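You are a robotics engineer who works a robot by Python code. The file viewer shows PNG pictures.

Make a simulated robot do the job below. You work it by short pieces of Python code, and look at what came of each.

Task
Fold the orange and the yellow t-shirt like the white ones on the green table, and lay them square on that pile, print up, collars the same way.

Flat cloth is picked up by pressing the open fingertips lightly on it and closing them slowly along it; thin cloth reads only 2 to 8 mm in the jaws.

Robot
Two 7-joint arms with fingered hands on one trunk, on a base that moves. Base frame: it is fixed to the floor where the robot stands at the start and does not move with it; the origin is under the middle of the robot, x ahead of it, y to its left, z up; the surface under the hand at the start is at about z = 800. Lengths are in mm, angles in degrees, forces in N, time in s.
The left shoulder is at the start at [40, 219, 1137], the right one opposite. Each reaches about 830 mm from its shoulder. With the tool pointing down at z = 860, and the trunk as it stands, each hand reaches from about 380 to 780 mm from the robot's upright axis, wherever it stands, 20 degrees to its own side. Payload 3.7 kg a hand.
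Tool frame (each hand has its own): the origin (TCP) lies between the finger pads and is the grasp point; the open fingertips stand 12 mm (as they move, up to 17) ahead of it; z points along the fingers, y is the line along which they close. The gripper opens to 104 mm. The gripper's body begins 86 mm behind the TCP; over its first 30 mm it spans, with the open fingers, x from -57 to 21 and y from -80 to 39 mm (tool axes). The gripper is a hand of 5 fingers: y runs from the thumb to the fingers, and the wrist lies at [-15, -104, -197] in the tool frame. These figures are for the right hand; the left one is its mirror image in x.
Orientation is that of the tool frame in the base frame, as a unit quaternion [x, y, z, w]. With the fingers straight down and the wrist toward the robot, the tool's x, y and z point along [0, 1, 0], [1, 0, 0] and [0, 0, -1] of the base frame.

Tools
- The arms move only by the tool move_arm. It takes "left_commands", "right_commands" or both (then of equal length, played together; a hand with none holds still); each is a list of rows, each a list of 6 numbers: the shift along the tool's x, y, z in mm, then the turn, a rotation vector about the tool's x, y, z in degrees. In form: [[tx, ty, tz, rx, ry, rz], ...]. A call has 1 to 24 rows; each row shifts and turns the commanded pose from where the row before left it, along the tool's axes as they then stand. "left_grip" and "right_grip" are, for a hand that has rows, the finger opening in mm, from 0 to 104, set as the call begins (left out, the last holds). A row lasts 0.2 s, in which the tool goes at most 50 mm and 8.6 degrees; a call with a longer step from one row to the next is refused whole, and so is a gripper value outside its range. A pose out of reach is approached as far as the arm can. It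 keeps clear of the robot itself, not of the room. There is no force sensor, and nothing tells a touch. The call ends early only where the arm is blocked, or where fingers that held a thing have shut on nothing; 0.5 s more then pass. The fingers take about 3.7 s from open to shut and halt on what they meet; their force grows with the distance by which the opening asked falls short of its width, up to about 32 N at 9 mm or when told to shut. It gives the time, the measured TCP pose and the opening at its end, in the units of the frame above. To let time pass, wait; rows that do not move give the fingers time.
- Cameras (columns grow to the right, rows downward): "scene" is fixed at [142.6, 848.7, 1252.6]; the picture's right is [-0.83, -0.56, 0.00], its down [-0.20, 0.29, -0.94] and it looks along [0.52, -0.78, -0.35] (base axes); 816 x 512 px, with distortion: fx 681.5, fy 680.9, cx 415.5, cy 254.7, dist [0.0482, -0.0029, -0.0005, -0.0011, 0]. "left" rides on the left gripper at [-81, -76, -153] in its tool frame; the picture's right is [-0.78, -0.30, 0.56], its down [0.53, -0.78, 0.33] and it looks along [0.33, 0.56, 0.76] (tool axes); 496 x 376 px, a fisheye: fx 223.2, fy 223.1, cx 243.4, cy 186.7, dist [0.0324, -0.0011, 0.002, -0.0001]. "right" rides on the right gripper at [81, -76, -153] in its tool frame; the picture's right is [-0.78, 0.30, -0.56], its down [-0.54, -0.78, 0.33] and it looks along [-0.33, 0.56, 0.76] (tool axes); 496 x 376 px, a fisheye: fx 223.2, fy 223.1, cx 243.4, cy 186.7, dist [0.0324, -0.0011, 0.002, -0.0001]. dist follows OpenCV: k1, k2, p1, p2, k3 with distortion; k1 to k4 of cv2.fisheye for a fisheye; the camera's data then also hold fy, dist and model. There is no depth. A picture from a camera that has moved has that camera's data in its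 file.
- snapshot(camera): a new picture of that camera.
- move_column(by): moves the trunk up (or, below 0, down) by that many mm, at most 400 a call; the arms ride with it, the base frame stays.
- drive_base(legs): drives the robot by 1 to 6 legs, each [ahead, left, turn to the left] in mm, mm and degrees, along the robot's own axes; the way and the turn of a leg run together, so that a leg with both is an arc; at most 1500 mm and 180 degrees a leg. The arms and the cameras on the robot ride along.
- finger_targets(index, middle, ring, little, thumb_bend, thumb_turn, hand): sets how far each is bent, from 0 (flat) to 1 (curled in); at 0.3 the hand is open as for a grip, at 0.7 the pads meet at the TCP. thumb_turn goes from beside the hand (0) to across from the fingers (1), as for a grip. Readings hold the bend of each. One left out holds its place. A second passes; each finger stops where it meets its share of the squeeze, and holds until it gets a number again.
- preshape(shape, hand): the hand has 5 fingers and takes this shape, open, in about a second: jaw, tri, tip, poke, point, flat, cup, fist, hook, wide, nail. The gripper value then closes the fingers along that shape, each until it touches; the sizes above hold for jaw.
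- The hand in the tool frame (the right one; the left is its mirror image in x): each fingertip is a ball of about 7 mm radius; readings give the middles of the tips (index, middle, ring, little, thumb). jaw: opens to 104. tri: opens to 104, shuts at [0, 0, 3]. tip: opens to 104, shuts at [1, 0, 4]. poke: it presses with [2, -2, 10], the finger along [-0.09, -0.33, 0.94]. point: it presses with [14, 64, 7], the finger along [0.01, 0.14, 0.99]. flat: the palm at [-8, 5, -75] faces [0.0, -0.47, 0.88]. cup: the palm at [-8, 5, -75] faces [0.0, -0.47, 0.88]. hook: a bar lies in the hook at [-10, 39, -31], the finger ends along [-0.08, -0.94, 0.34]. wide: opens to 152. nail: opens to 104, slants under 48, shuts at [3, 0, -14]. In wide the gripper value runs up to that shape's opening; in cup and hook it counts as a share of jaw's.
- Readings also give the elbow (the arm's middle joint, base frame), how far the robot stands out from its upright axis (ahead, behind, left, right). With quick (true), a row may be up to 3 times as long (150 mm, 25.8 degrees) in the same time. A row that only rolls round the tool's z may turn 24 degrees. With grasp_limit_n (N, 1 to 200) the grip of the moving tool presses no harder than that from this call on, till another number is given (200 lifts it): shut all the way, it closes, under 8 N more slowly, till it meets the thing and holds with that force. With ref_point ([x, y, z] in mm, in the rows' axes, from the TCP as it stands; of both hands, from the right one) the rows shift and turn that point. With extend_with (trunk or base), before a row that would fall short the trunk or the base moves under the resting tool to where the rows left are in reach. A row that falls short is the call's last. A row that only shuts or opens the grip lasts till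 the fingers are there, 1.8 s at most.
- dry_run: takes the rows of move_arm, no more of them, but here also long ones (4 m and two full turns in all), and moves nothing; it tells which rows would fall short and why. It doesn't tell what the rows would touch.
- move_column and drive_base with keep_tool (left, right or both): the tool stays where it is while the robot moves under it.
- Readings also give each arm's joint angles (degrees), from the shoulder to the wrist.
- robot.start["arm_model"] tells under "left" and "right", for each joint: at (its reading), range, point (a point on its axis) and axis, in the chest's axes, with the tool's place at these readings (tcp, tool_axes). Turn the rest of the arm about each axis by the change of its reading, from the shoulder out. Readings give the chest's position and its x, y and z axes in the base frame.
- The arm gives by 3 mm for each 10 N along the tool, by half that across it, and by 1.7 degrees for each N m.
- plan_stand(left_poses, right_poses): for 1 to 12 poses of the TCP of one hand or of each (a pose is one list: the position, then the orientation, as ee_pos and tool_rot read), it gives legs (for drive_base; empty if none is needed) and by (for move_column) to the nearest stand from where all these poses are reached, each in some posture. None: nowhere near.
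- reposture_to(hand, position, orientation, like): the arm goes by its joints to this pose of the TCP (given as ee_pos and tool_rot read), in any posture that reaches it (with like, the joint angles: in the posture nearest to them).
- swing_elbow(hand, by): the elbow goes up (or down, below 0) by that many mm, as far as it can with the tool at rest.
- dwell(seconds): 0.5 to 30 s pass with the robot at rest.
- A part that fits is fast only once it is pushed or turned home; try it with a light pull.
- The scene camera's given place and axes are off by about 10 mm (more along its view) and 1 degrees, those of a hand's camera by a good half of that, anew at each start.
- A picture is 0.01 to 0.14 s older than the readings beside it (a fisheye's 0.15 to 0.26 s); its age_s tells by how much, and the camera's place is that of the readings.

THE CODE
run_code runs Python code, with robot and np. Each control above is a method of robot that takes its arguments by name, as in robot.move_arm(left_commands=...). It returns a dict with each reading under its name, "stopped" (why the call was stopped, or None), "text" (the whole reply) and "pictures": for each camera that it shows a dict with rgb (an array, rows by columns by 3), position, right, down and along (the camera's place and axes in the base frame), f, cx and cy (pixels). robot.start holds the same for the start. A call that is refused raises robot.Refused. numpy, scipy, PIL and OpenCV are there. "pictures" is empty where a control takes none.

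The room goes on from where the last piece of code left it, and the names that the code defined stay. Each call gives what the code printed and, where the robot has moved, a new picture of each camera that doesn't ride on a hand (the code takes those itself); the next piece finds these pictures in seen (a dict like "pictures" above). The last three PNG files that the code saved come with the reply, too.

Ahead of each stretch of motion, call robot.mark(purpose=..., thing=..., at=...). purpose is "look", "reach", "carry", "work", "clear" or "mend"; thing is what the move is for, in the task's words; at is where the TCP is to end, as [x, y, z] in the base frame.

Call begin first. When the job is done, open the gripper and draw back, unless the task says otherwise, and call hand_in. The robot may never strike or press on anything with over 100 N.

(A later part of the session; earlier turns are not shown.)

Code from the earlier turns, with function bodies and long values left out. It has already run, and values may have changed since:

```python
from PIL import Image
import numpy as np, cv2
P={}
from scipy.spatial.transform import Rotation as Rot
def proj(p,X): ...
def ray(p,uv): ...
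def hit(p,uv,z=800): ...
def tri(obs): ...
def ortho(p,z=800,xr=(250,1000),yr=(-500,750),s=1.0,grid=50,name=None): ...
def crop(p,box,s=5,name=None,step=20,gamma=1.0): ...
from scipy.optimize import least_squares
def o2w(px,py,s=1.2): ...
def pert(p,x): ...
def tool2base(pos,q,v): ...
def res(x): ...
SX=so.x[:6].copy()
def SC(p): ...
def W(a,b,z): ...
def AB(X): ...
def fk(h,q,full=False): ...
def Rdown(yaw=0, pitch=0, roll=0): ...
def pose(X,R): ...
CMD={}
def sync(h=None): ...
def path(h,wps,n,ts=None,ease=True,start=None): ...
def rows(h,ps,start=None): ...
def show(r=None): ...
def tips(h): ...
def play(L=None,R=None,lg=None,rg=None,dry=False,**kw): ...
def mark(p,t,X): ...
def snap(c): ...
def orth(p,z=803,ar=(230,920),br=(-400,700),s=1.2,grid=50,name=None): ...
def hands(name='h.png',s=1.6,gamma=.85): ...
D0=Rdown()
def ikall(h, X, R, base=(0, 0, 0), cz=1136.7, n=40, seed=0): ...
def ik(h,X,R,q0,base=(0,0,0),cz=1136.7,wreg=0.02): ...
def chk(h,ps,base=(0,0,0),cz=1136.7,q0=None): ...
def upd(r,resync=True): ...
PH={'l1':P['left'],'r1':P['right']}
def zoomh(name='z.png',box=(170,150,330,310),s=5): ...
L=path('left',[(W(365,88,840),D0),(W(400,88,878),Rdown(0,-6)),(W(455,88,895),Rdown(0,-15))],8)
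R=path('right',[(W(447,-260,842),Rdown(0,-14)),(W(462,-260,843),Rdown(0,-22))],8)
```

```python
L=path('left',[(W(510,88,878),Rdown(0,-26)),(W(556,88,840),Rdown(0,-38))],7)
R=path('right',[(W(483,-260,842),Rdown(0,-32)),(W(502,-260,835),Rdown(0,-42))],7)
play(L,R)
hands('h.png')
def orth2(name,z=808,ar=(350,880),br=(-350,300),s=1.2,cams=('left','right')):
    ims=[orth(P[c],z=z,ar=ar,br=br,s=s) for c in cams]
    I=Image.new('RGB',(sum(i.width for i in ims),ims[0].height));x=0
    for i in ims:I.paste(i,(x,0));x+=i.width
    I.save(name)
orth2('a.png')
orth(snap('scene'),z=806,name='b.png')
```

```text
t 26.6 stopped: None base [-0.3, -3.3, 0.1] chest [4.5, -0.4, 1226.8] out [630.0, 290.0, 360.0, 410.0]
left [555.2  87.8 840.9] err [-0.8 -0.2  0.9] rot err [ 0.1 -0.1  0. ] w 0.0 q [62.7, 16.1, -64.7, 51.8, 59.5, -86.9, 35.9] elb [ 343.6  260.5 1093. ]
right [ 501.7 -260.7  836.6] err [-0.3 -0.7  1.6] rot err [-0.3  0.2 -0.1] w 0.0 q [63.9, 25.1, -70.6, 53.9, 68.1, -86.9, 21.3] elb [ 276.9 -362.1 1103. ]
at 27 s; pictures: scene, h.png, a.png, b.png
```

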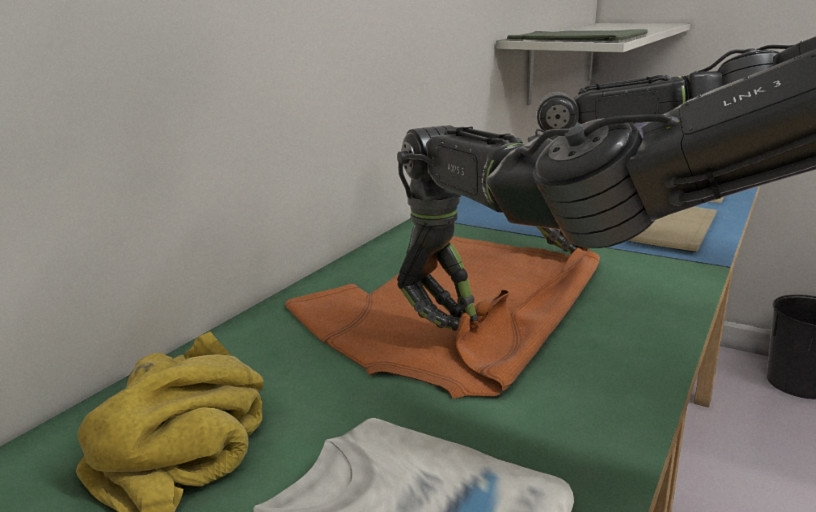

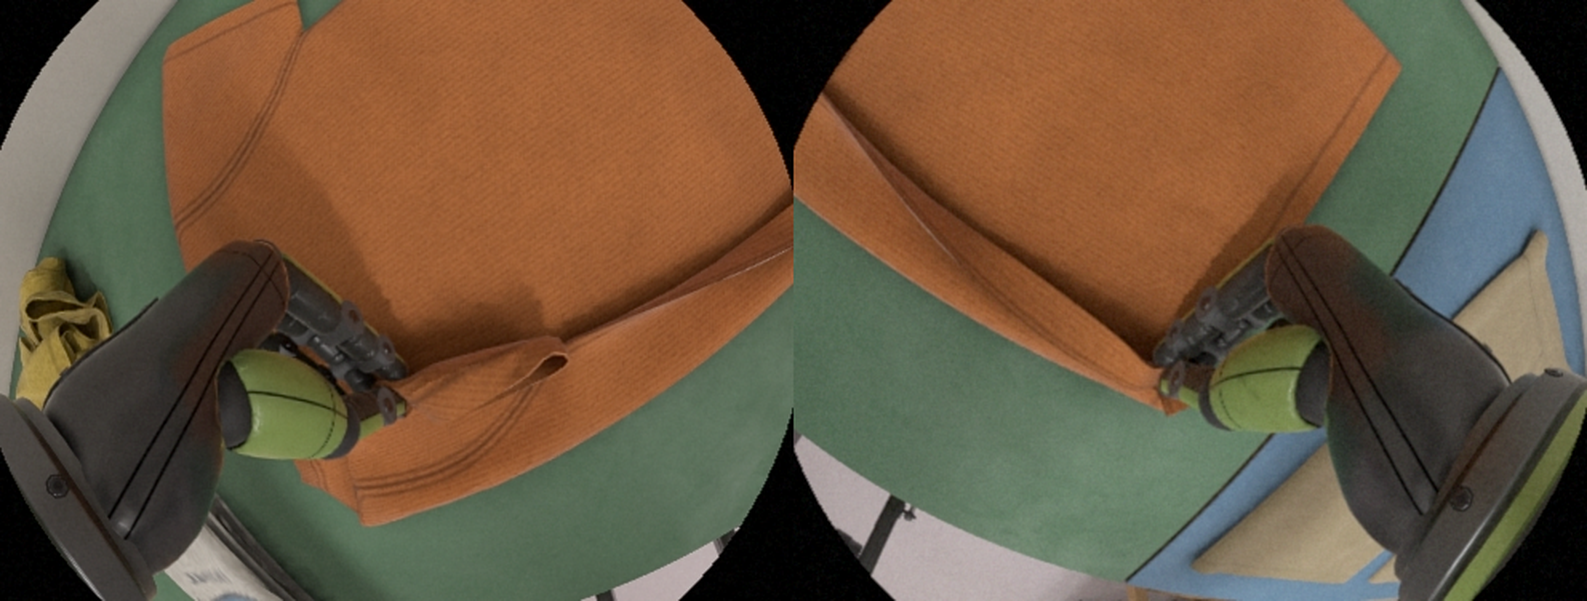

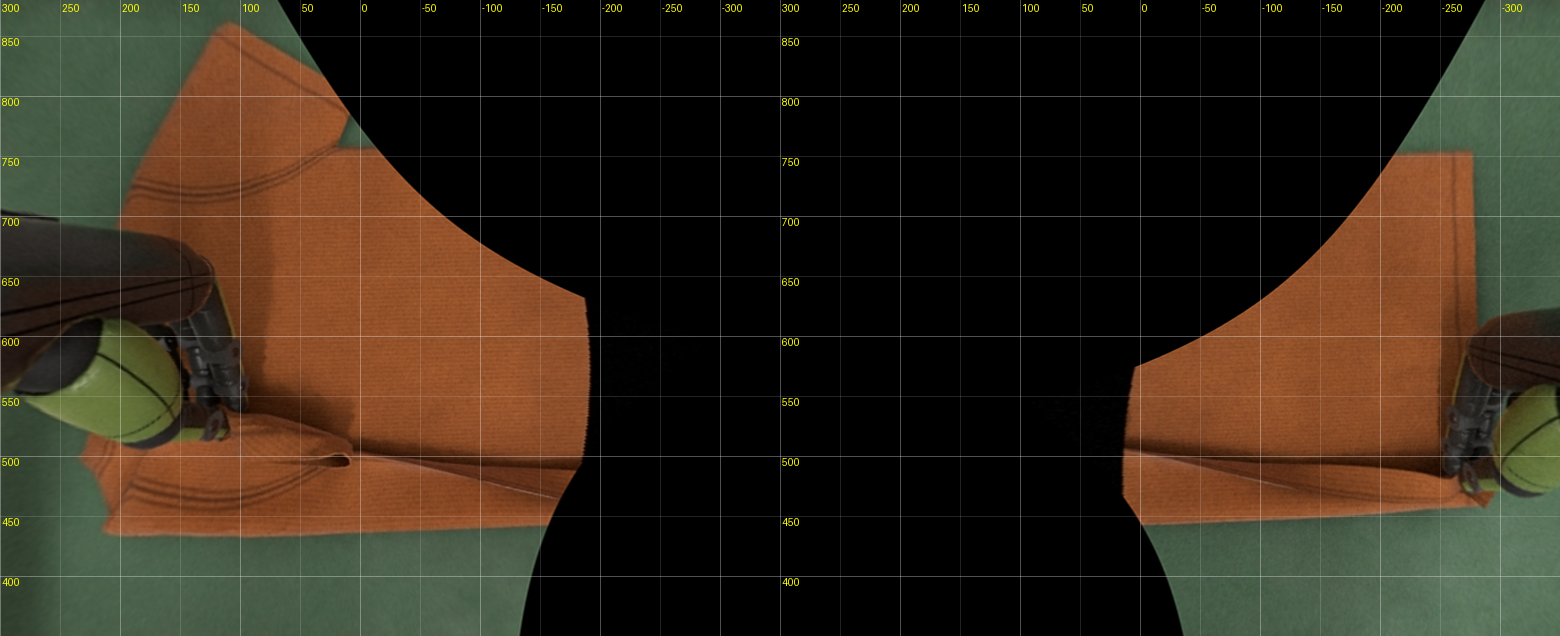

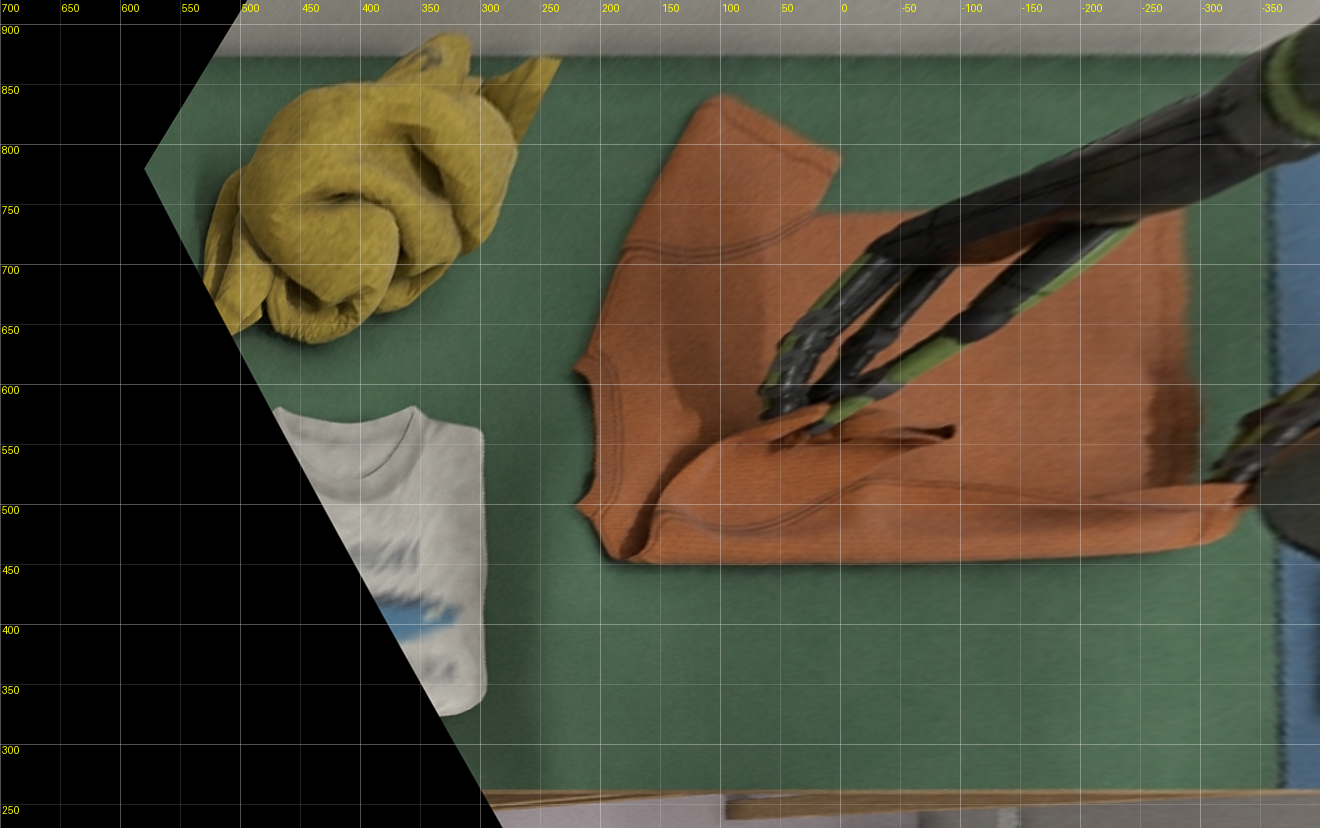

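```python
L=path('left',[(W(570,88,834),Rdown(0,-38))],3)
R=path('right',[(W(512,-260,831),Rdown(0,-42))],3)
play(L,R)
mark('clear','orange t-shirt, near flap',W(610,88,900))
L=[CMD['left']]*3+path('left',[(W(592,88,848),Rdown(0,-34)),(W(612,86,905),Rdown(0,-10))],8)
R=[CMD['right']]*3+path('right',[(W(537,-260,846),Rdown(0,-38)),(W(575,-260,905),Rdown(0,-10))],8)
play(L,R,lg=38,rg=34)
hands('h.png')
orth2('a.png')
orth(snap('scene'),z=806,name='b.png')
```

```text
t 28.2 stopped: None base [-0.3, -3.3, 0.1] chest [4.7, -0.4, 1226.8] out [640.0, 290.0, 350.0, 400.0]
left [569.   88.  834.8] err [-1.  -0.   0.8] rot err [ 0.1 -0.1  0. ] w 0.0 q [64.0, 12.9, -64.6, 43.9, 59.4, -84.8, 31.9] elb [ 347.8  242.1 1098. ]
right [ 511.5 -261.6  831.8] err [-0.5 -1.6  0.8] rot err [-0.3  0.2 -0.1] w 0.0 q [64.5, 22.6, -70.6, 48.7, 67.9, -85.9, 18.7] elb [ 284.  -350.6 1104.2]
t 31.7 stopped: None base [-0.3, -3.3, 0.1] chest [4.2, -0.4, 1227.1] out [660.0, 290.0, 420.0, 470.0]
left [610.5  85.8 906.7] err [-1.5 -0.2  1.7] rot err [ 0.3 -0.2  0.1] w 37.4 q [64.1, 26.1, -67.1, 76.9, 43.6, -77.3, 51.7] elb [ 336.3  313.3 1106.9]
right [ 574.  -261.1  906. ] err [-1.  -1.1  1. ] rot err [-0.3 -0.   0.1] w 34.7 q [64.8, 37.0, -68.8, 79.2, 53.7, -68.9, 35.8] elb [ 245.8 -418.5 1120.9]
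at 32 s; pictures: scene, h.png, a.png, b.png
```

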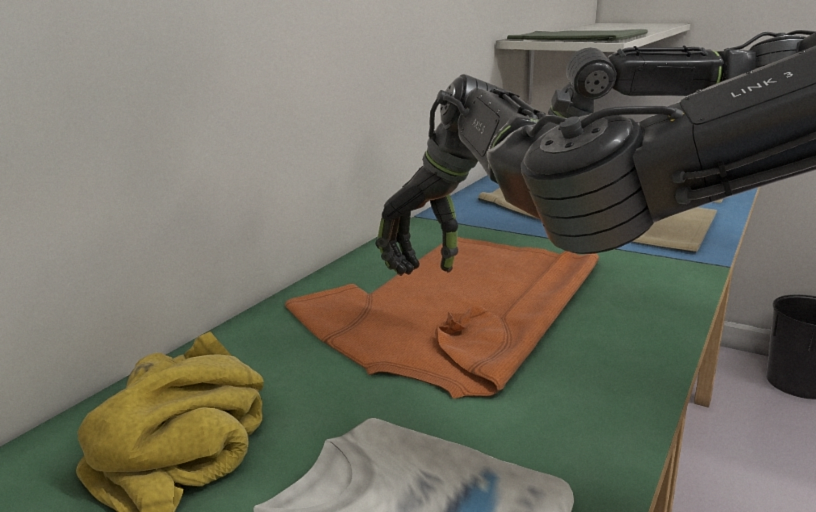

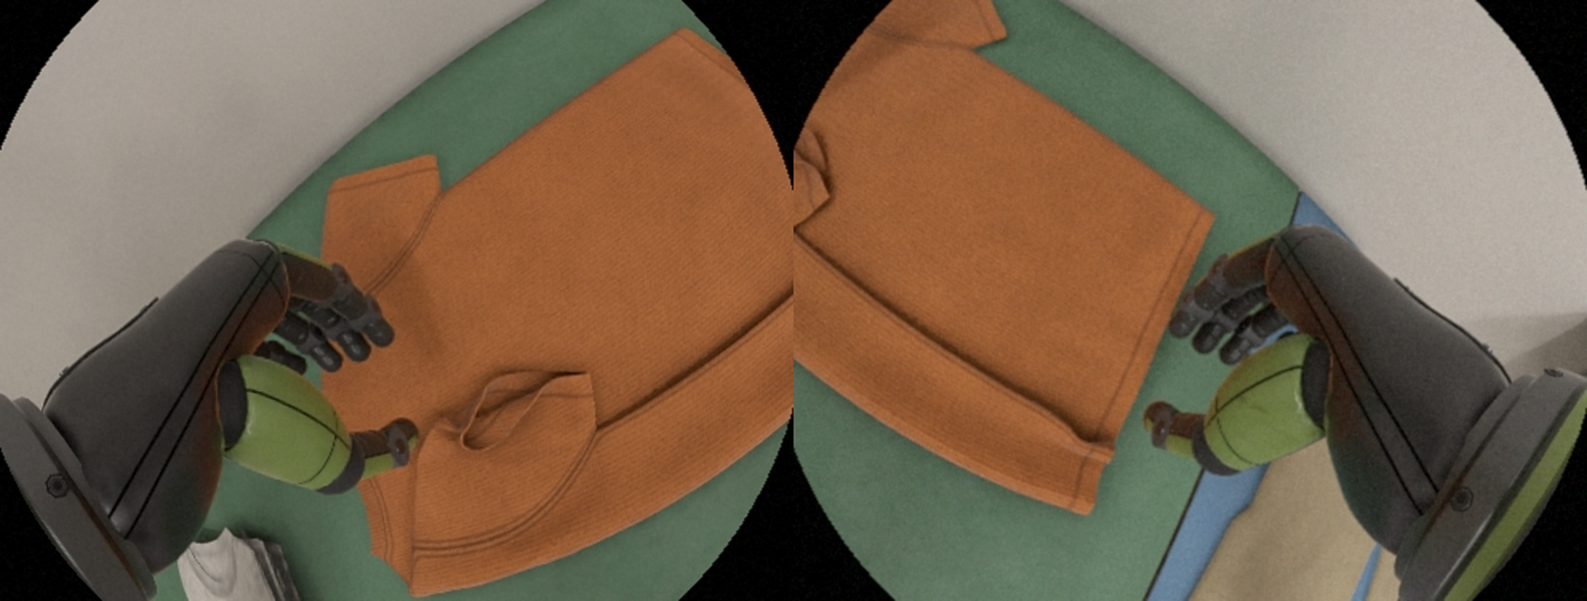

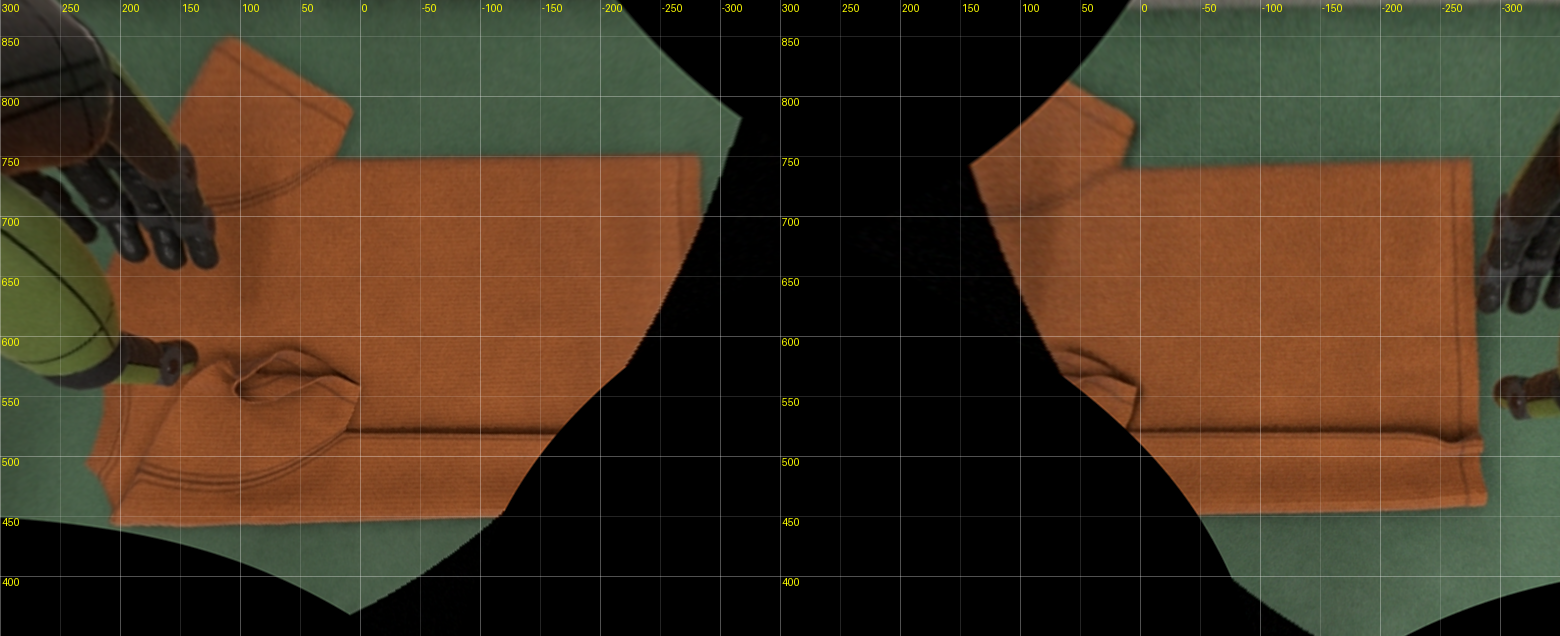

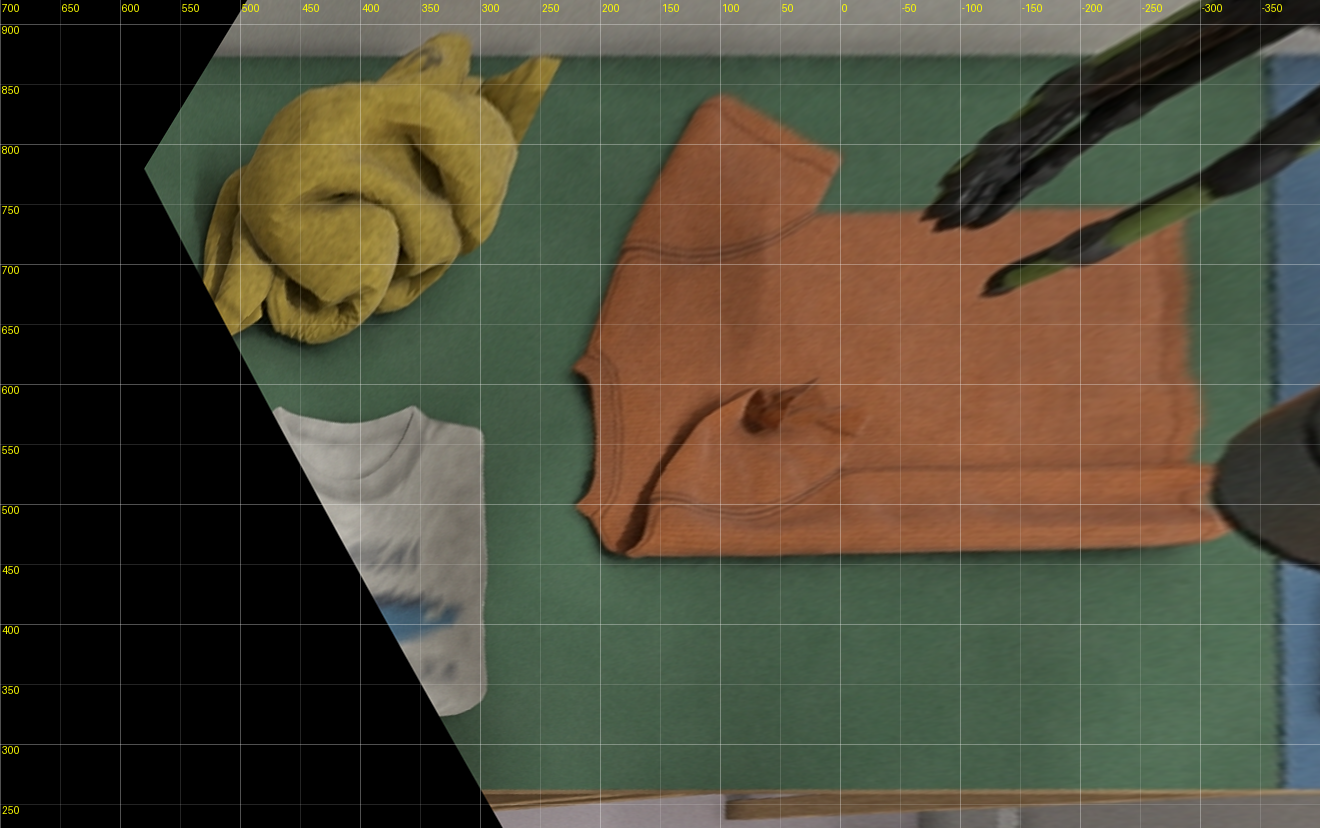

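```python
PH['l3']=P['left'];PH['r3']=P['right']
# rebuild the first hand pictures
def mk(file,pos,r,d,al):
    p=dict(PH['l1']);p['rgb']=np.array(Image.open(file).resize((496,376),Image.LANCZOS));p['position']=np.array(pos);p['right']=np.array(r);p['down']=np.array(d);p['along']=np.array(al);return p
PH['l0']=mk('left0.png',[436.1,254.8,1268.2],[-0.2894,-0.7792,-0.556],[-0.7815,0.5277,-0.3329],[0.5528,0.3381,-0.7616])
PH['r0']=mk('right0.png',[480.5,27.6,1220.2],[0.2939,-0.778,0.5554],[-0.7792,-0.5315,-0.3321],[0.5536,-0.3351,-0.7625])
S0raw=dict(robot.start['pictures']['scene']);PH['s0']=S0raw
from scipy.ndimage import map_coordinates
def green(p):
    f=cv2.GaussianBlur(p['rgb'].astype('f4'),(0,0),0.8);return (f[...,1]-np.maximum(f[...,0],f[...,2]))
# initial shirt outline (table axes) and table lines: edge points found automatically
segs={'wall':((883.5,-340),(883.5,1000)),'front':((263,-340),(263,1000)),'blue':((275,-365),(875,-365)),
 'far':((753.5,-270),(753.5,5)),'near':((389,-270),(389,0)),'hem':((400,-281),(745,-281)),
 'sFo':((850,96),(803,9)),'sFt':((850,108),(735,176)),'sNo':((296,94),(351,6)),'sNt':((298,108),(410,178))}
def edgepts(p,name):
    A,B=np.array(segs[name],float);n=int(np.linalg.norm(B-A)/12);G=green(p);out=[];z=800 if name in('wall','front','blue') else 805
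    t=(B-A)/np.linalg.norm(B-A);nr=np.array([-t[1],t[0]])
    for s in np.linspace(0,1,n):
        c=A+(B-A)*s;u0,ok=proj(p,W(*c,z));u1,_=proj(p,W(*(c+t*3),z))
        if not ok or not(12<u0[0]<G.shape[1]-12 and 12<u0[1]<G.shape[0]-12):continue
        if p['model']=='fisheye' and np.hypot(u0[0]-243,u0[1]-187)>232:continue
        d=u1-u0;d/=np.linalg.norm(d);m=np.array([-d[1],d[0]]);ss=np.arange(-9,9.01,.25);pts=u0+ss[:,None]*m
        g=map_coordinates(G,[pts[:,1],pts[:,0]],order=1)
        lum=map_coordinates(p['rgb'].astype('f4').mean(2),[pts[:,1],pts[:,0]],order=1)
        if lum.min()<45 and name!='blue':continue
        a,b=g[:8].mean(),g[-8:].mean()
        if max(a,b)<12 or min(a,b)>2:continue
        if name not in('wall','front','blue') and min(a,b)>-40: continue
        if name=='blue' and min(a,b)>-12: continue
        k=np.argmax(np.abs(np.gradient(g)));out.append(pts[k])
    return np.array(out)
obs=[]
for v,p in PH.items():
    q=SC(p) if v=='s0' else p
    for nm in segs:
        if v in('l3','r3') and nm not in('wall','front','blue'):continue
        e=edgepts(q,nm)
        if len(e)>=3: obs.append((v,nm,e))
print([(v,n,len(e)) for v,n,e in obs])
def camR(p): return np.stack([p['right'],p['down'],p['along']],1)
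def mount(p,x):
    q=dict(p);C=camR(p);q['position']=p['position']+C@x[:3];C2=C@Rot.from_rotvec(np.radians(x[3:6])).as_matrix()
    q['right'],q['down'],q['along']=C2.T;return q
rays=[np.array([camR(PH[v]).T@ray(PH[v],u) for u in e]) for v,n,e in obs]
names=list(segs);views=list(PH)
def res(x,det=False):
    ml,mr,sx=x[:6],x[6:12],x[12:18];zs=x[18];ln=x[19:19+2*len(names)].reshape(-1,2);pv=x[19+2*len(names):].reshape(-1,3)
    r=[ml[:3]/5,ml[3:]/.5,mr[:3]/5,mr[3:]/.5,sx[:3]/10,sx[3:]/1,[(zs-806)/3],pv.ravel()/1.5,ln.ravel()/30]
    for (v,n,e),ry in zip(obs,rays):
        q=pert(PH[v],sx) if v=='s0' else mount(PH[v],ml if v[0]=='l' else mr)
        A,B=np.array(segs[n],float);t=(B-A)/np.linalg.norm(B-A);nr=np.array([-t[1],t[0]]);o=ln[names.index(n)]
        z=800.5 if n in('wall','front','blue') else zs
        c=q['position']+pv[views.index(v)]
        N=np.cross(W(*(A+nr*o[0]),z)-c,W(*(B+nr*o[1]),z)-c);N/=np.linalg.norm(N)
        d=(ry@camR(q).T)@N*q['f'];r.append(d/np.sqrt(len(d))*3)
        if det:print(v,n,np.median(d).round(1),d.std().round(1),end=' | ')
    return np.concatenate(r)
x0=np.r_[np.zeros(12),SX,806,np.zeros(2*len(names)+3*len(views))]
so=least_squares(res,x0,loss='soft_l1',f_scale=1.0);res(so.x,True)
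print();print(so.x[:19].round(2));print(dict(zip(names,so.x[19:19+2*len(names)].reshape(-1,2).round(1).tolist())));print(dict(zip(views,so.x[19+2*len(names):].reshape(-1,3).round(1).tolist())))
```

```text
[('l1', 'wall', 75), ('l1', 'front', 9), ('l1', 'blue', 3), ('l1', 'far', 21), ('l1', 'hem', 4), ('l1', 'sFo', 7), ('l1', 'sFt', 11), ('l1', 'sNt', 9), ('r1', 'wall', 32), ('r1', 'front', 12), ('r1', 'blue', 25), ('r1', 'far', 20), ('r1', 'near', 21), ('r1', 'hem', 25), ('r1', 'sFo', 3), ('l2', 'wall', 25), ('l2', 'front', 21), ('l2', 'far', 7), ('l2', 'near', 14), ('l2', 'sFo', 3), ('l2', 'sFt', 8), ('r2', 'wall', 21), ('r2', 'blue', 15), ('r2', 'far', 17), ('r2', 'near', 18), ('r2', 'hem', 19), ('l3', 'wall', 32), ('r3', 'wall', 26), ('r3', 'blue', 13), ('l0', 'wall', 64), ('l0', 'far', 20), ('l0', 'sFo', 7), ('l0', 'sFt', 11), ('l0', 'sNt', 7), ('r0', 'wall', 48), ('r0', 'blue', 18), ('r0', 'far', 21), ('r0', 'near', 22), ('r0', 'hem', 16), ('r0', 'sFo', 8), ('r0', 'sFt', 11), ('s0', 'wall', 54), ('s0', 'front', 42), ('s0', 'blue', 23), ('s0', 'far', 22), ('s0', 'near', 5), ('s0', 'hem', 16), ('s0', 'sFo', 8), ('s0', 'sFt', 10), ('s0', 'sNo', 7), ('s0', 'sNt', 8)]
l1 wall -0.1 0.2 | l1 front -0.3 0.1 | l1 blue 0.1 0.0 | l1 far 0.3 0.1 | l1 hem 0.1 0.2 | l1 sFo 0.3 0.1 | l1 sFt 0.1 0.2 | l1 sNt 0.1 0.4 | r1 wall -0.0 0.3 | r1 front -0.3 0.3 | r1 blue 0.2 0.5 | r1 far -0.2 0.2 | r1 near 0.3 0.2 | r1 hem -0.2 0.2 | r1 sFo 0.2 0.1 | l2 wall 0.2 2.4 | l2 front 0.2 0.2 | l2 far -0.2 0.1 | l2 near -0.4 0.1 | l2 sFo -0.5 0.1 | l2 sFt 0.2 0.3 | r2 wall 0.1 0.2 | r2 blue 0.1 0.3 | r2 far -0.0 0.1 | r2 near -0.1 0.2 | r2 hem -0.0 0.3 | l3 wall 0.1 0.2 | r3 wall 0.1 0.3 | r3 blue 0.1 0.3 | l0 wall -0.1 1.1 | l0 far 0.2 0.1 | l0 sFo 0.2 0.2 | l0 sFt -0.1 0.2 | l0 sNt -0.1 0.5 |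 r0 wall 0.3 0.3 | r0 blue -0.5 0.4 | r0 far 0.3 0.2 | r0 near -0.0 0.2 | r0 hem 0.0 0.1 | r0 sFo 0.1 0.2 | r0 sFt -0.5 0.2 | s0 wall -0.2 1.5 | s0 front 0.1 0.3 | s0 blue -0.3 3.2 | s0 far -0.5 0.1 | s0 near 0.1 0.1 | s0 hem 0.7 0.5 | s0 sFo -0.5 0.2 | s0 sFt 0.2 0.3 | s0 sNo -0.0 0.2 | s0 sNt -0.2 0.6 | 
[-9.2000e-01  7.7000e-01  1.1160e+01  1.5000e-01  6.2000e-01 -1.6000e-01
  2.0800e+00 -4.3000e-01  4.4300e+00  1.1000e-01 -2.0000e-01  3.7000e-01
 -1.8810e+01 -7.0000e-01 -2.7600e+00  9.8000e-01 -3.0000e-02  4.6000e-01
  8.0616e+02]
{'wall': [-1.6, 3.9], 'front': [-1.6, 1.9], 'blue': [-8.7, -4.3], 'far': [-2.0, -0.6], 'near': [-1.3, 0.4], 'hem': [-0.0, 2.1], 'sFo': [4.0, -0.1], 'sFt': [-3.9, -3.2], 'sNo': [-3.1, -3.6], 'sNt': [4.4, 2.1]}
{'l1': [2.4, 0.3, -1.0], 'r1': [0.9, -0.3, 0.2], 'l2': [-2.3, 0.2, 0.6], 'r2': [1.8, 0.3, -1.0], 'l3': [-0.5, -0.0, -0.7], 'r3': [-0.4, 0.0, -0.7], 'l0': [0.6, -0.4, 0.8], 'r0': [-3.8, -0.1, 1.8], 's0': [-0.2, -0.0, -0.1]}
at 32 s; pictures: none, as the robot has not moved
```

```python
ML,MR,SX=so.x[:6].copy(),so.x[6:12].copy(),so.x[12:18].copy()
def fix(c,p): return pert(p,SX) if c=='scene' else mount(p,ML if c=='left' else MR)
def snap(c):
    p=fix(c,robot.snapshot(camera=c)['pictures'][c]);P[c]=p;return p
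for c in['scene','left','right']:snap(c)
orth2('a.png',z=808,cams=('left','scene'))
def pair(name,*specs):
    ims=[crop(P[c],box,s,step=st,gamma=.85) for c,box,s,st in specs]
    I=Image.new('RGB',(sum(i.width for i in ims),max(i.height for i in ims)));x=0
    for i in ims:I.paste(i,(x,0));x+=i.width
    I.save(name)
pair('b.png',('left',(230,200,400,376),5,20),('scene',(410,280,550,410),6,20))
for base,cz in [((80,7,5),1137),((80,7,5),1080),((100,9,5),1137)]:
    print(base,cz)
    chk('left',[(W(800,90,850),D0),(W(800,90,813),D0),(W(660,90,900),Rdown(0,25)),(W(540,90,838),Rdown(0,45))],base,cz)
    chk('right',[(W(718,-258,813),D0),(W(620,-258,835),Rdown(0,45))],base,cz)
```

```text
(80, 7, 5) 1137
left [800.  90. 850.] [ 75.   5. -68.  35.  45. -57.  34.] err 0.0 elbow [ 429.  226. 1061.]
left [800.  90. 813.] [ 73.   2. -70.  30.  46. -51.  33.] err 0.0 elbow [ 426.  213. 1050.]
left [660.  90. 900.] [ 54.  30. -65. 108.   5. -77.  67.] err 0.0 elbow [354. 363. 978.]
left [540.  90. 838.] [ 28.  36. -75. 122. -45. -78.  85.] err 0.0 elbow [253. 389. 904.]
right [ 718. -258.  813.] [ 63.  39. -67.  74.  47. -57.  37.] err 0.0 elbow [ 352. -405. 1026.]
right [ 620. -258.  835.] [ 27.  58. -61. 112. -39. -49. 100.] err 0.0 elbow [ 213. -479.  979.]
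(80, 7, 5) 1080
left [800.  90. 850.] [ 79.   6. -67.  40.  46. -63.  34.] err 0.0 elbow [ 434.  236. 1029.]
left [800.  90. 813.] [ 76.   6. -69.  37.  46. -59.  35.] err 0.0 elbow [ 431.  232. 1014.]
left [660.  90. 900.] [ 62.  31. -65. 110.  13. -82.  67.] err 0.0 elbow [374. 367. 959.]
left [540.  90. 838.] [ 33.  36. -73. 130. -38. -84.  77.] err 0.0 elbow [272. 390. 860.]
right [ 718. -258.  813.] [ 68.  41. -66.  77.  51. -64.  36.] err 0.0 elbow [ 356. -413.  992.]
right [ 620. -258.  835.] [ 33.  62. -60. 119. -27. -52.  93.] err 0.0 elbow [ 217. -492.  948.]
(100, 9, 5) 1137
left [800.  90. 850.] [ 72.  10. -68.  48.  42. -61.  40.] err 0.0 elbow [ 444.  256. 1049.]
left [800.  90. 813.] [ 70.   9. -70.  44.  42. -57.  40.] err 0.0 elbow [ 440.  247. 1036.]
left [660.  90. 900.] [ 54.  32. -67. 112.   5. -80.  70.] err 0.0 elbow [371. 372. 981.]
left [540.  90. 838.] [ 27.  36. -77. 124. -47. -81.  85.] err 0.0 elbow [265. 392. 902.]
right [ 718. -258.  813.] [ 61.  42. -67.  80.  46. -59.  40.] err 0.0 elbow [ 360. -419. 1024.]
right [ 620. -258.  835.] [ 27.  60. -63. 115. -40. -52. 103.] err 0.0 elbow [ 225. -486.  988.]
at 32 s; pictures: a.png, b.png
```

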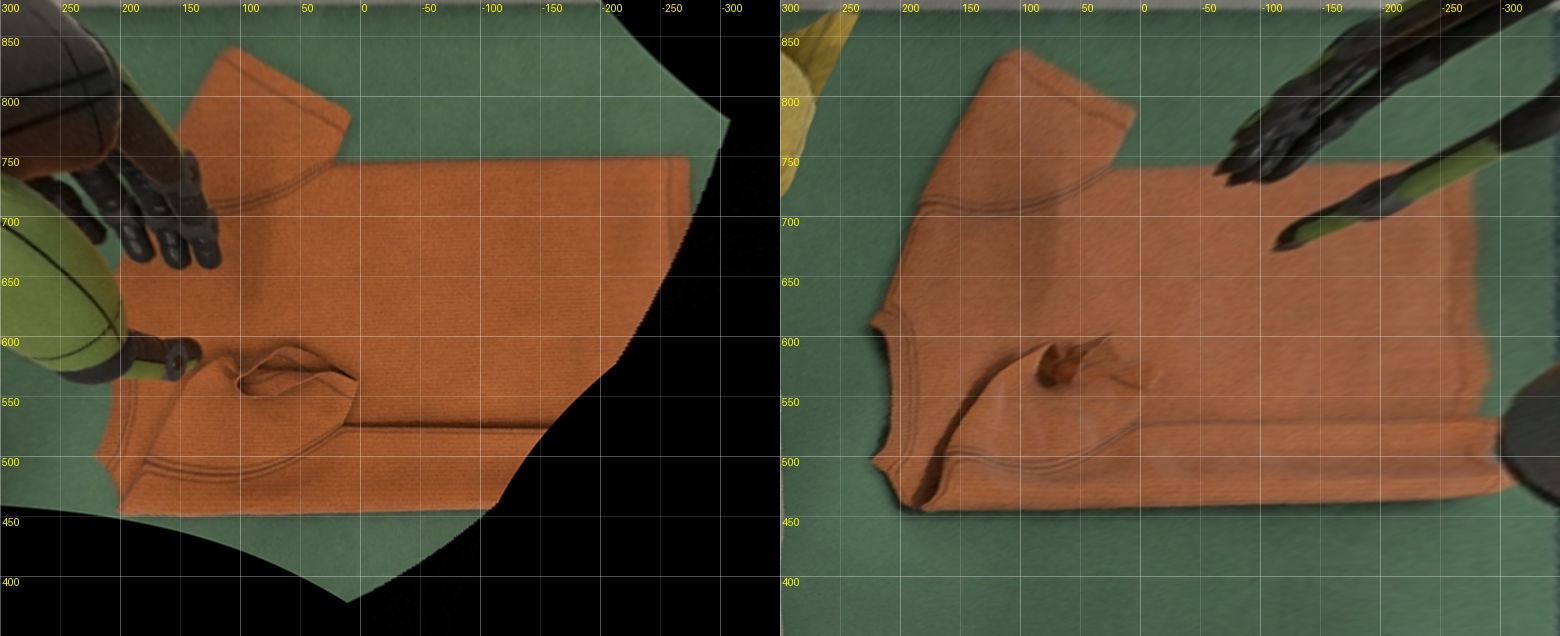

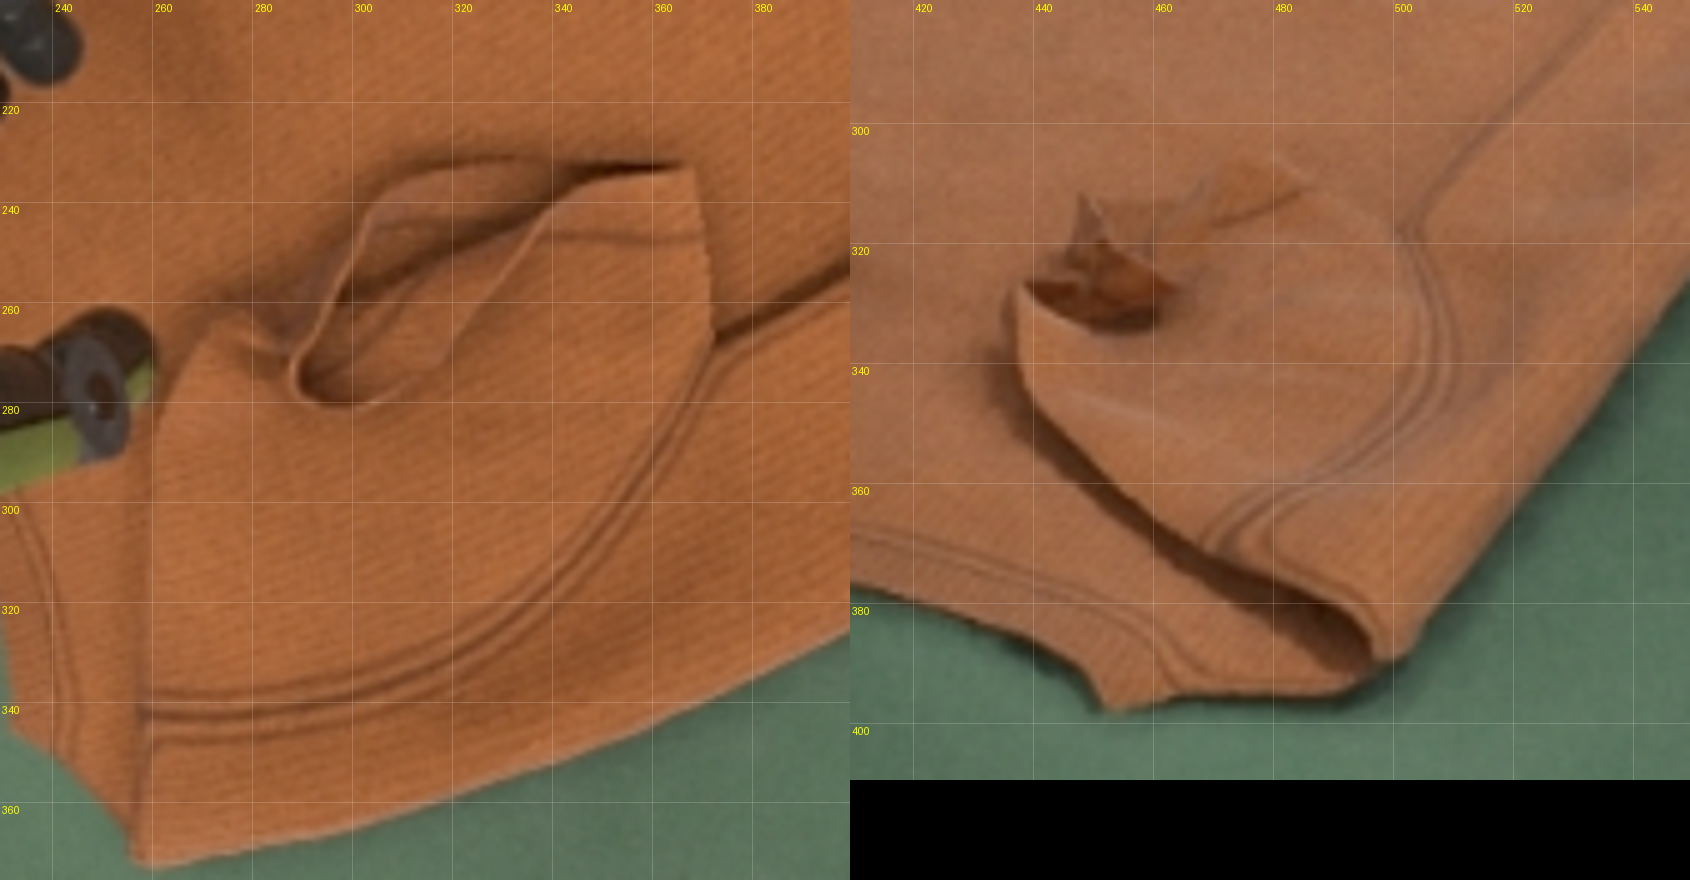

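```python
mark('reach','orange t-shirt, far sleeve and hem corner',W(798,92,850))
upd(robot.move_column(by=-80,keep_tool='both'))
r=robot.drive_base(legs=[[90,10,5.0]]);upd(r);print(r['text'][:300])
hands('h.png')
orth2('a.png',z=806,ar=(400,920))
```

```text
t 33.6 stopped: None base [-0.3, -3.3, 0.1] chest [3.6, -0.3, 1149.2] out [660.0, 350.0, 420.0, 480.0]
left [610.5  86.2 907.1] err [0. 0. 0.] rot err [0. 0. 0.] w 37.4 q [71.2, 27.0, -64.7, 80.2, 48.8, -85.6, 50.8] elb [ 347.6  317.4 1063.9]
right [ 573.7 -261.2  906.9] err [0. 0. 0.] rot err [0. 0. 0.] w 34.7 q [72.2, 38.3, -66.8, 82.6, 58.7, -77.5, 35.4] elb [ 253.  -425.2 1076.9]
t 35.5 stopped: None base [87.4, 13.5, 4.9] chest [91.9, 13.3, 1149.2] out [670.0, 350.0, 420.0, 480.0]
left [690.1 144.2 906.7] err [0. 0. 0.] rot err [0. 0. 0.] w 37.4 q [71.2, 26.9, -64.7, 80.1, 48.8, -85.6, 50.8] elb [ 407.9  351.2 1064. ]
right [ 683.  -204.6  905.9] err [0. 0. 0.] rot err [0. 0. 0.] w 34.7 q [72.1, 38.3, -66.8, 82.7, 58.6, -77.5, 35.4] elb [ 378.3 -396.4 1077.1]
clock: 35.5
left_ee_pos: [674.5, 205.0, 906.7]
left_tool_rot: [0.64, 0.764, -0.065, -0.057]
left_grip_width: 37.4
left_shape: jaw
left_bend: [0.55, 0.55, 0.55, 0.55, 0.56, 1.0]
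left_fingertips: [[-6.0, 24.8, 4.0], [11.3, 26.0, 3.7], [27.3, 26.7, -0.2], [43.5, 27.9, -12.2], [0.1, -27.5, 2.2]]
left_jo
at 35 s; pictures: scene, h.png, a.png
```

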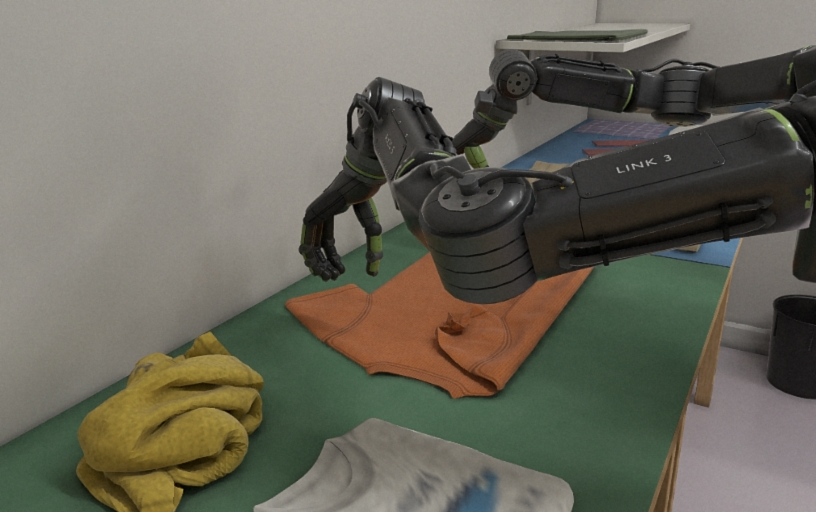

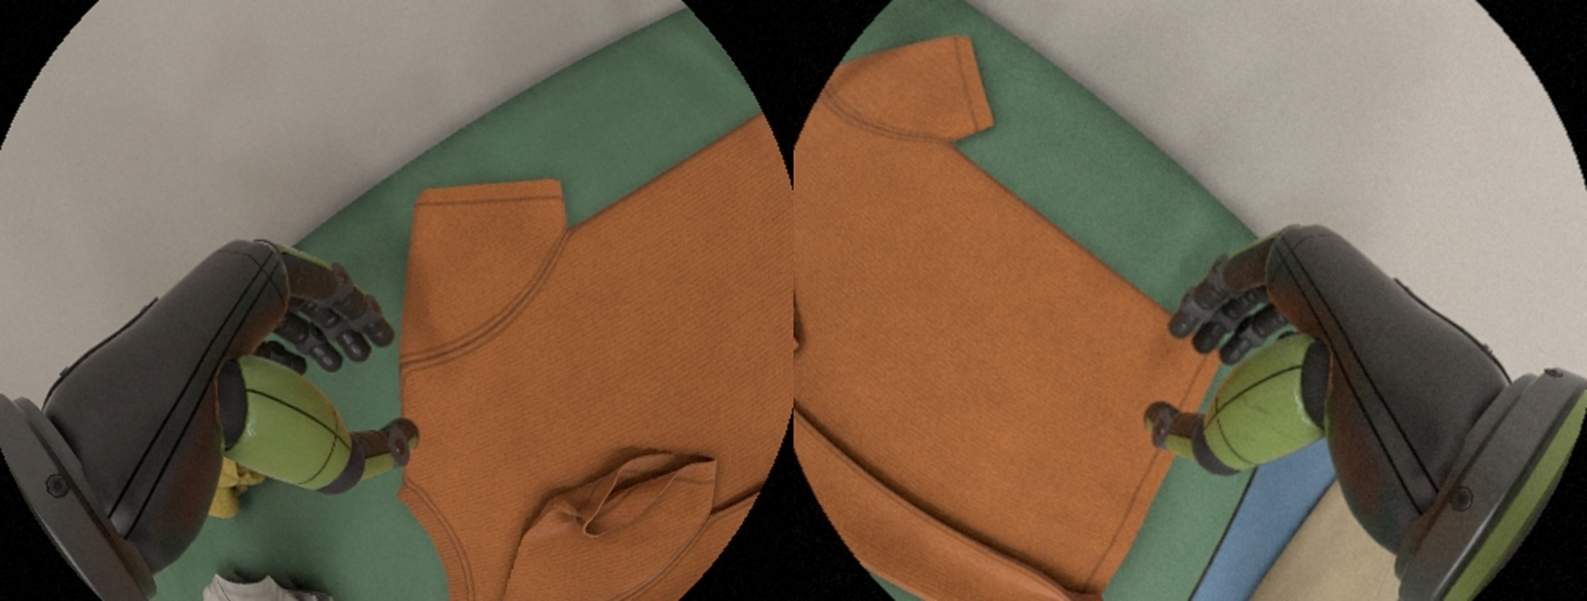

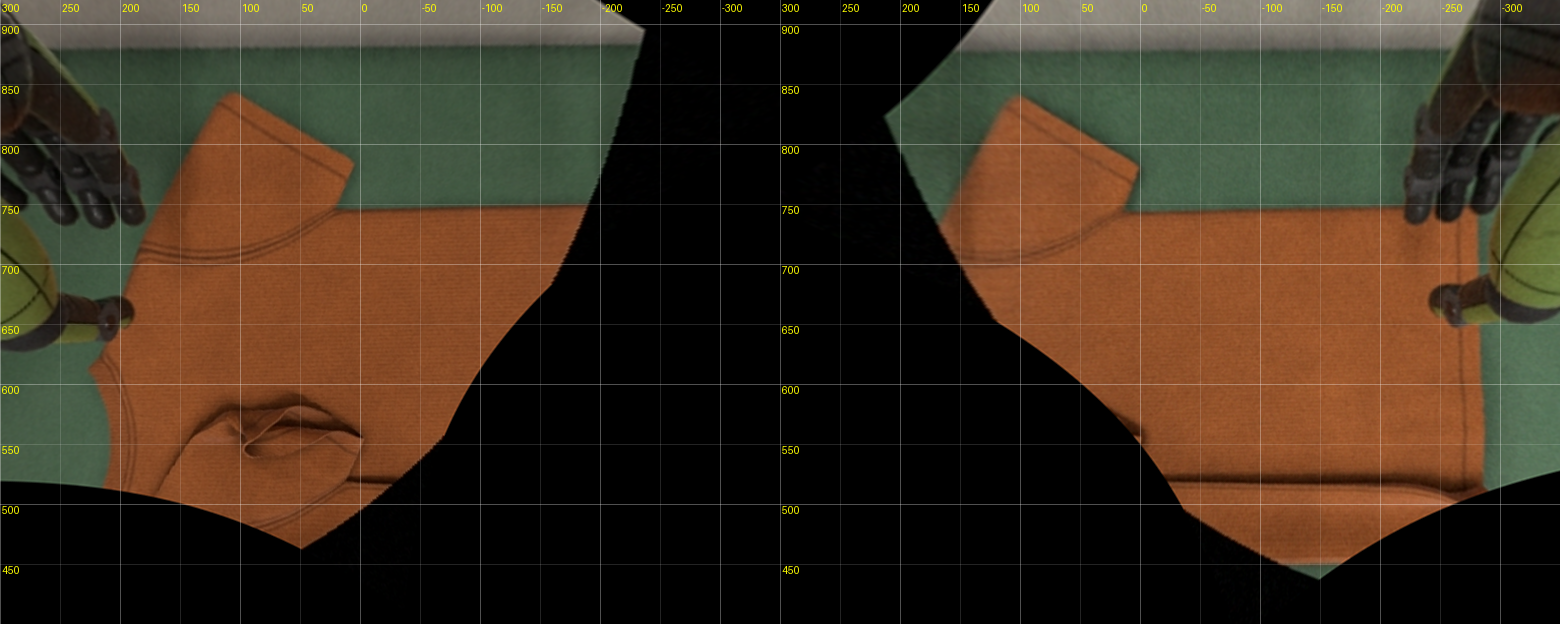

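```python
L=path('left',[(W(775,104,868),D0),(W(798,97,828),D0),(W(798,97,809.5),D0)],10,ts=[.5,.8,1])
R=path('right',[(W(713,-246,865),D0),(W(721,-256,828),D0),(W(721,-256,809),D0)],10,ts=[.5,.8,1])
play(L,R,dry=True)
play(L,R,lg=34,rg=29)
tips('left');tips('right')
hands('h.png')
```

```text
left_commands 10 max step 25.2 2.6
right_commands 10 max step 16.1 2.6
every row is in reach
left fingertips at the last pose, as now bent (base frame): [[813.0, 164.0, 806.0], [811.0, 181.0, 806.0], [811.0, 197.0, 809.0], [811.0, 213.0, 821.0], [760.0, 165.0, 806.0]]
right fingertips at the last pose, as now bent (base frame): [[765.0, -183.0, 805.0], [766.0, -199.0, 805.0], [768.0, -215.0, 809.0], [772.0, -231.0, 821.0], [717.0, -193.0, 806.0]]
t 37.9 stopped: None base [87.3, 13.5, 4.9] chest [89.8, 12.4, 1149.1] out [770.0, 350.0, 310.0, 480.0]
left [798.8  96.3 813.7] err [ 0.8 -0.7  4.2] rot err [-0.1 -0.3 -0.2] w 35.8 q [68.9, 5.8, -66.5, 37.9, 39.7, -53.7, 36.5] elb [ 428.1  238.  1043. ]
right [ 720.9 -257.   811.5] err [-0.1 -1.   2.5] rot err [0.2 0.  0.3] w 28.3 q [60.6, 40.0, -66.7, 74.7, 46.4, -56.1, 37.3] elb [ 353.4 -404.  1032. ]
left tool [[-5.6, 23.6, 4.1], [10.4, 24.6, 4.2], [26.5, 25.1, -0.1], [42.6, 26.8, -12.5], [0.8, -26.3, 3.0]] bend [0.58, 0.58, 0.57, 0.57, 0.55, 1.0]
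   ab [[822.4, 90.6, 809.7], [823.5, 106.6, 809.6], [824.0, 122.7, 813.9], [825.7, 138.8, 826.2], [772.5, 97.1, 810.6]]
right tool [[5.9, 20.3, 4.1], [-11.2, 20.7, 4.1], [-27.6, 22.6, -0.5], [-43.1, 24.2, -12.3], [-0.2, -23.1, 3.0]] bend [0.59, 0.59, 0.59, 0.59, 0.59, 1.0]
   ab [[741.2, -251.0, 807.4], [741.7, -268.1, 807.4], [743.7, -284.5, 811.9], [745.4, -300.0, 823.7], [697.8, -257.3, 808.5]]
at 38 s; pictures: scene, h.png
```

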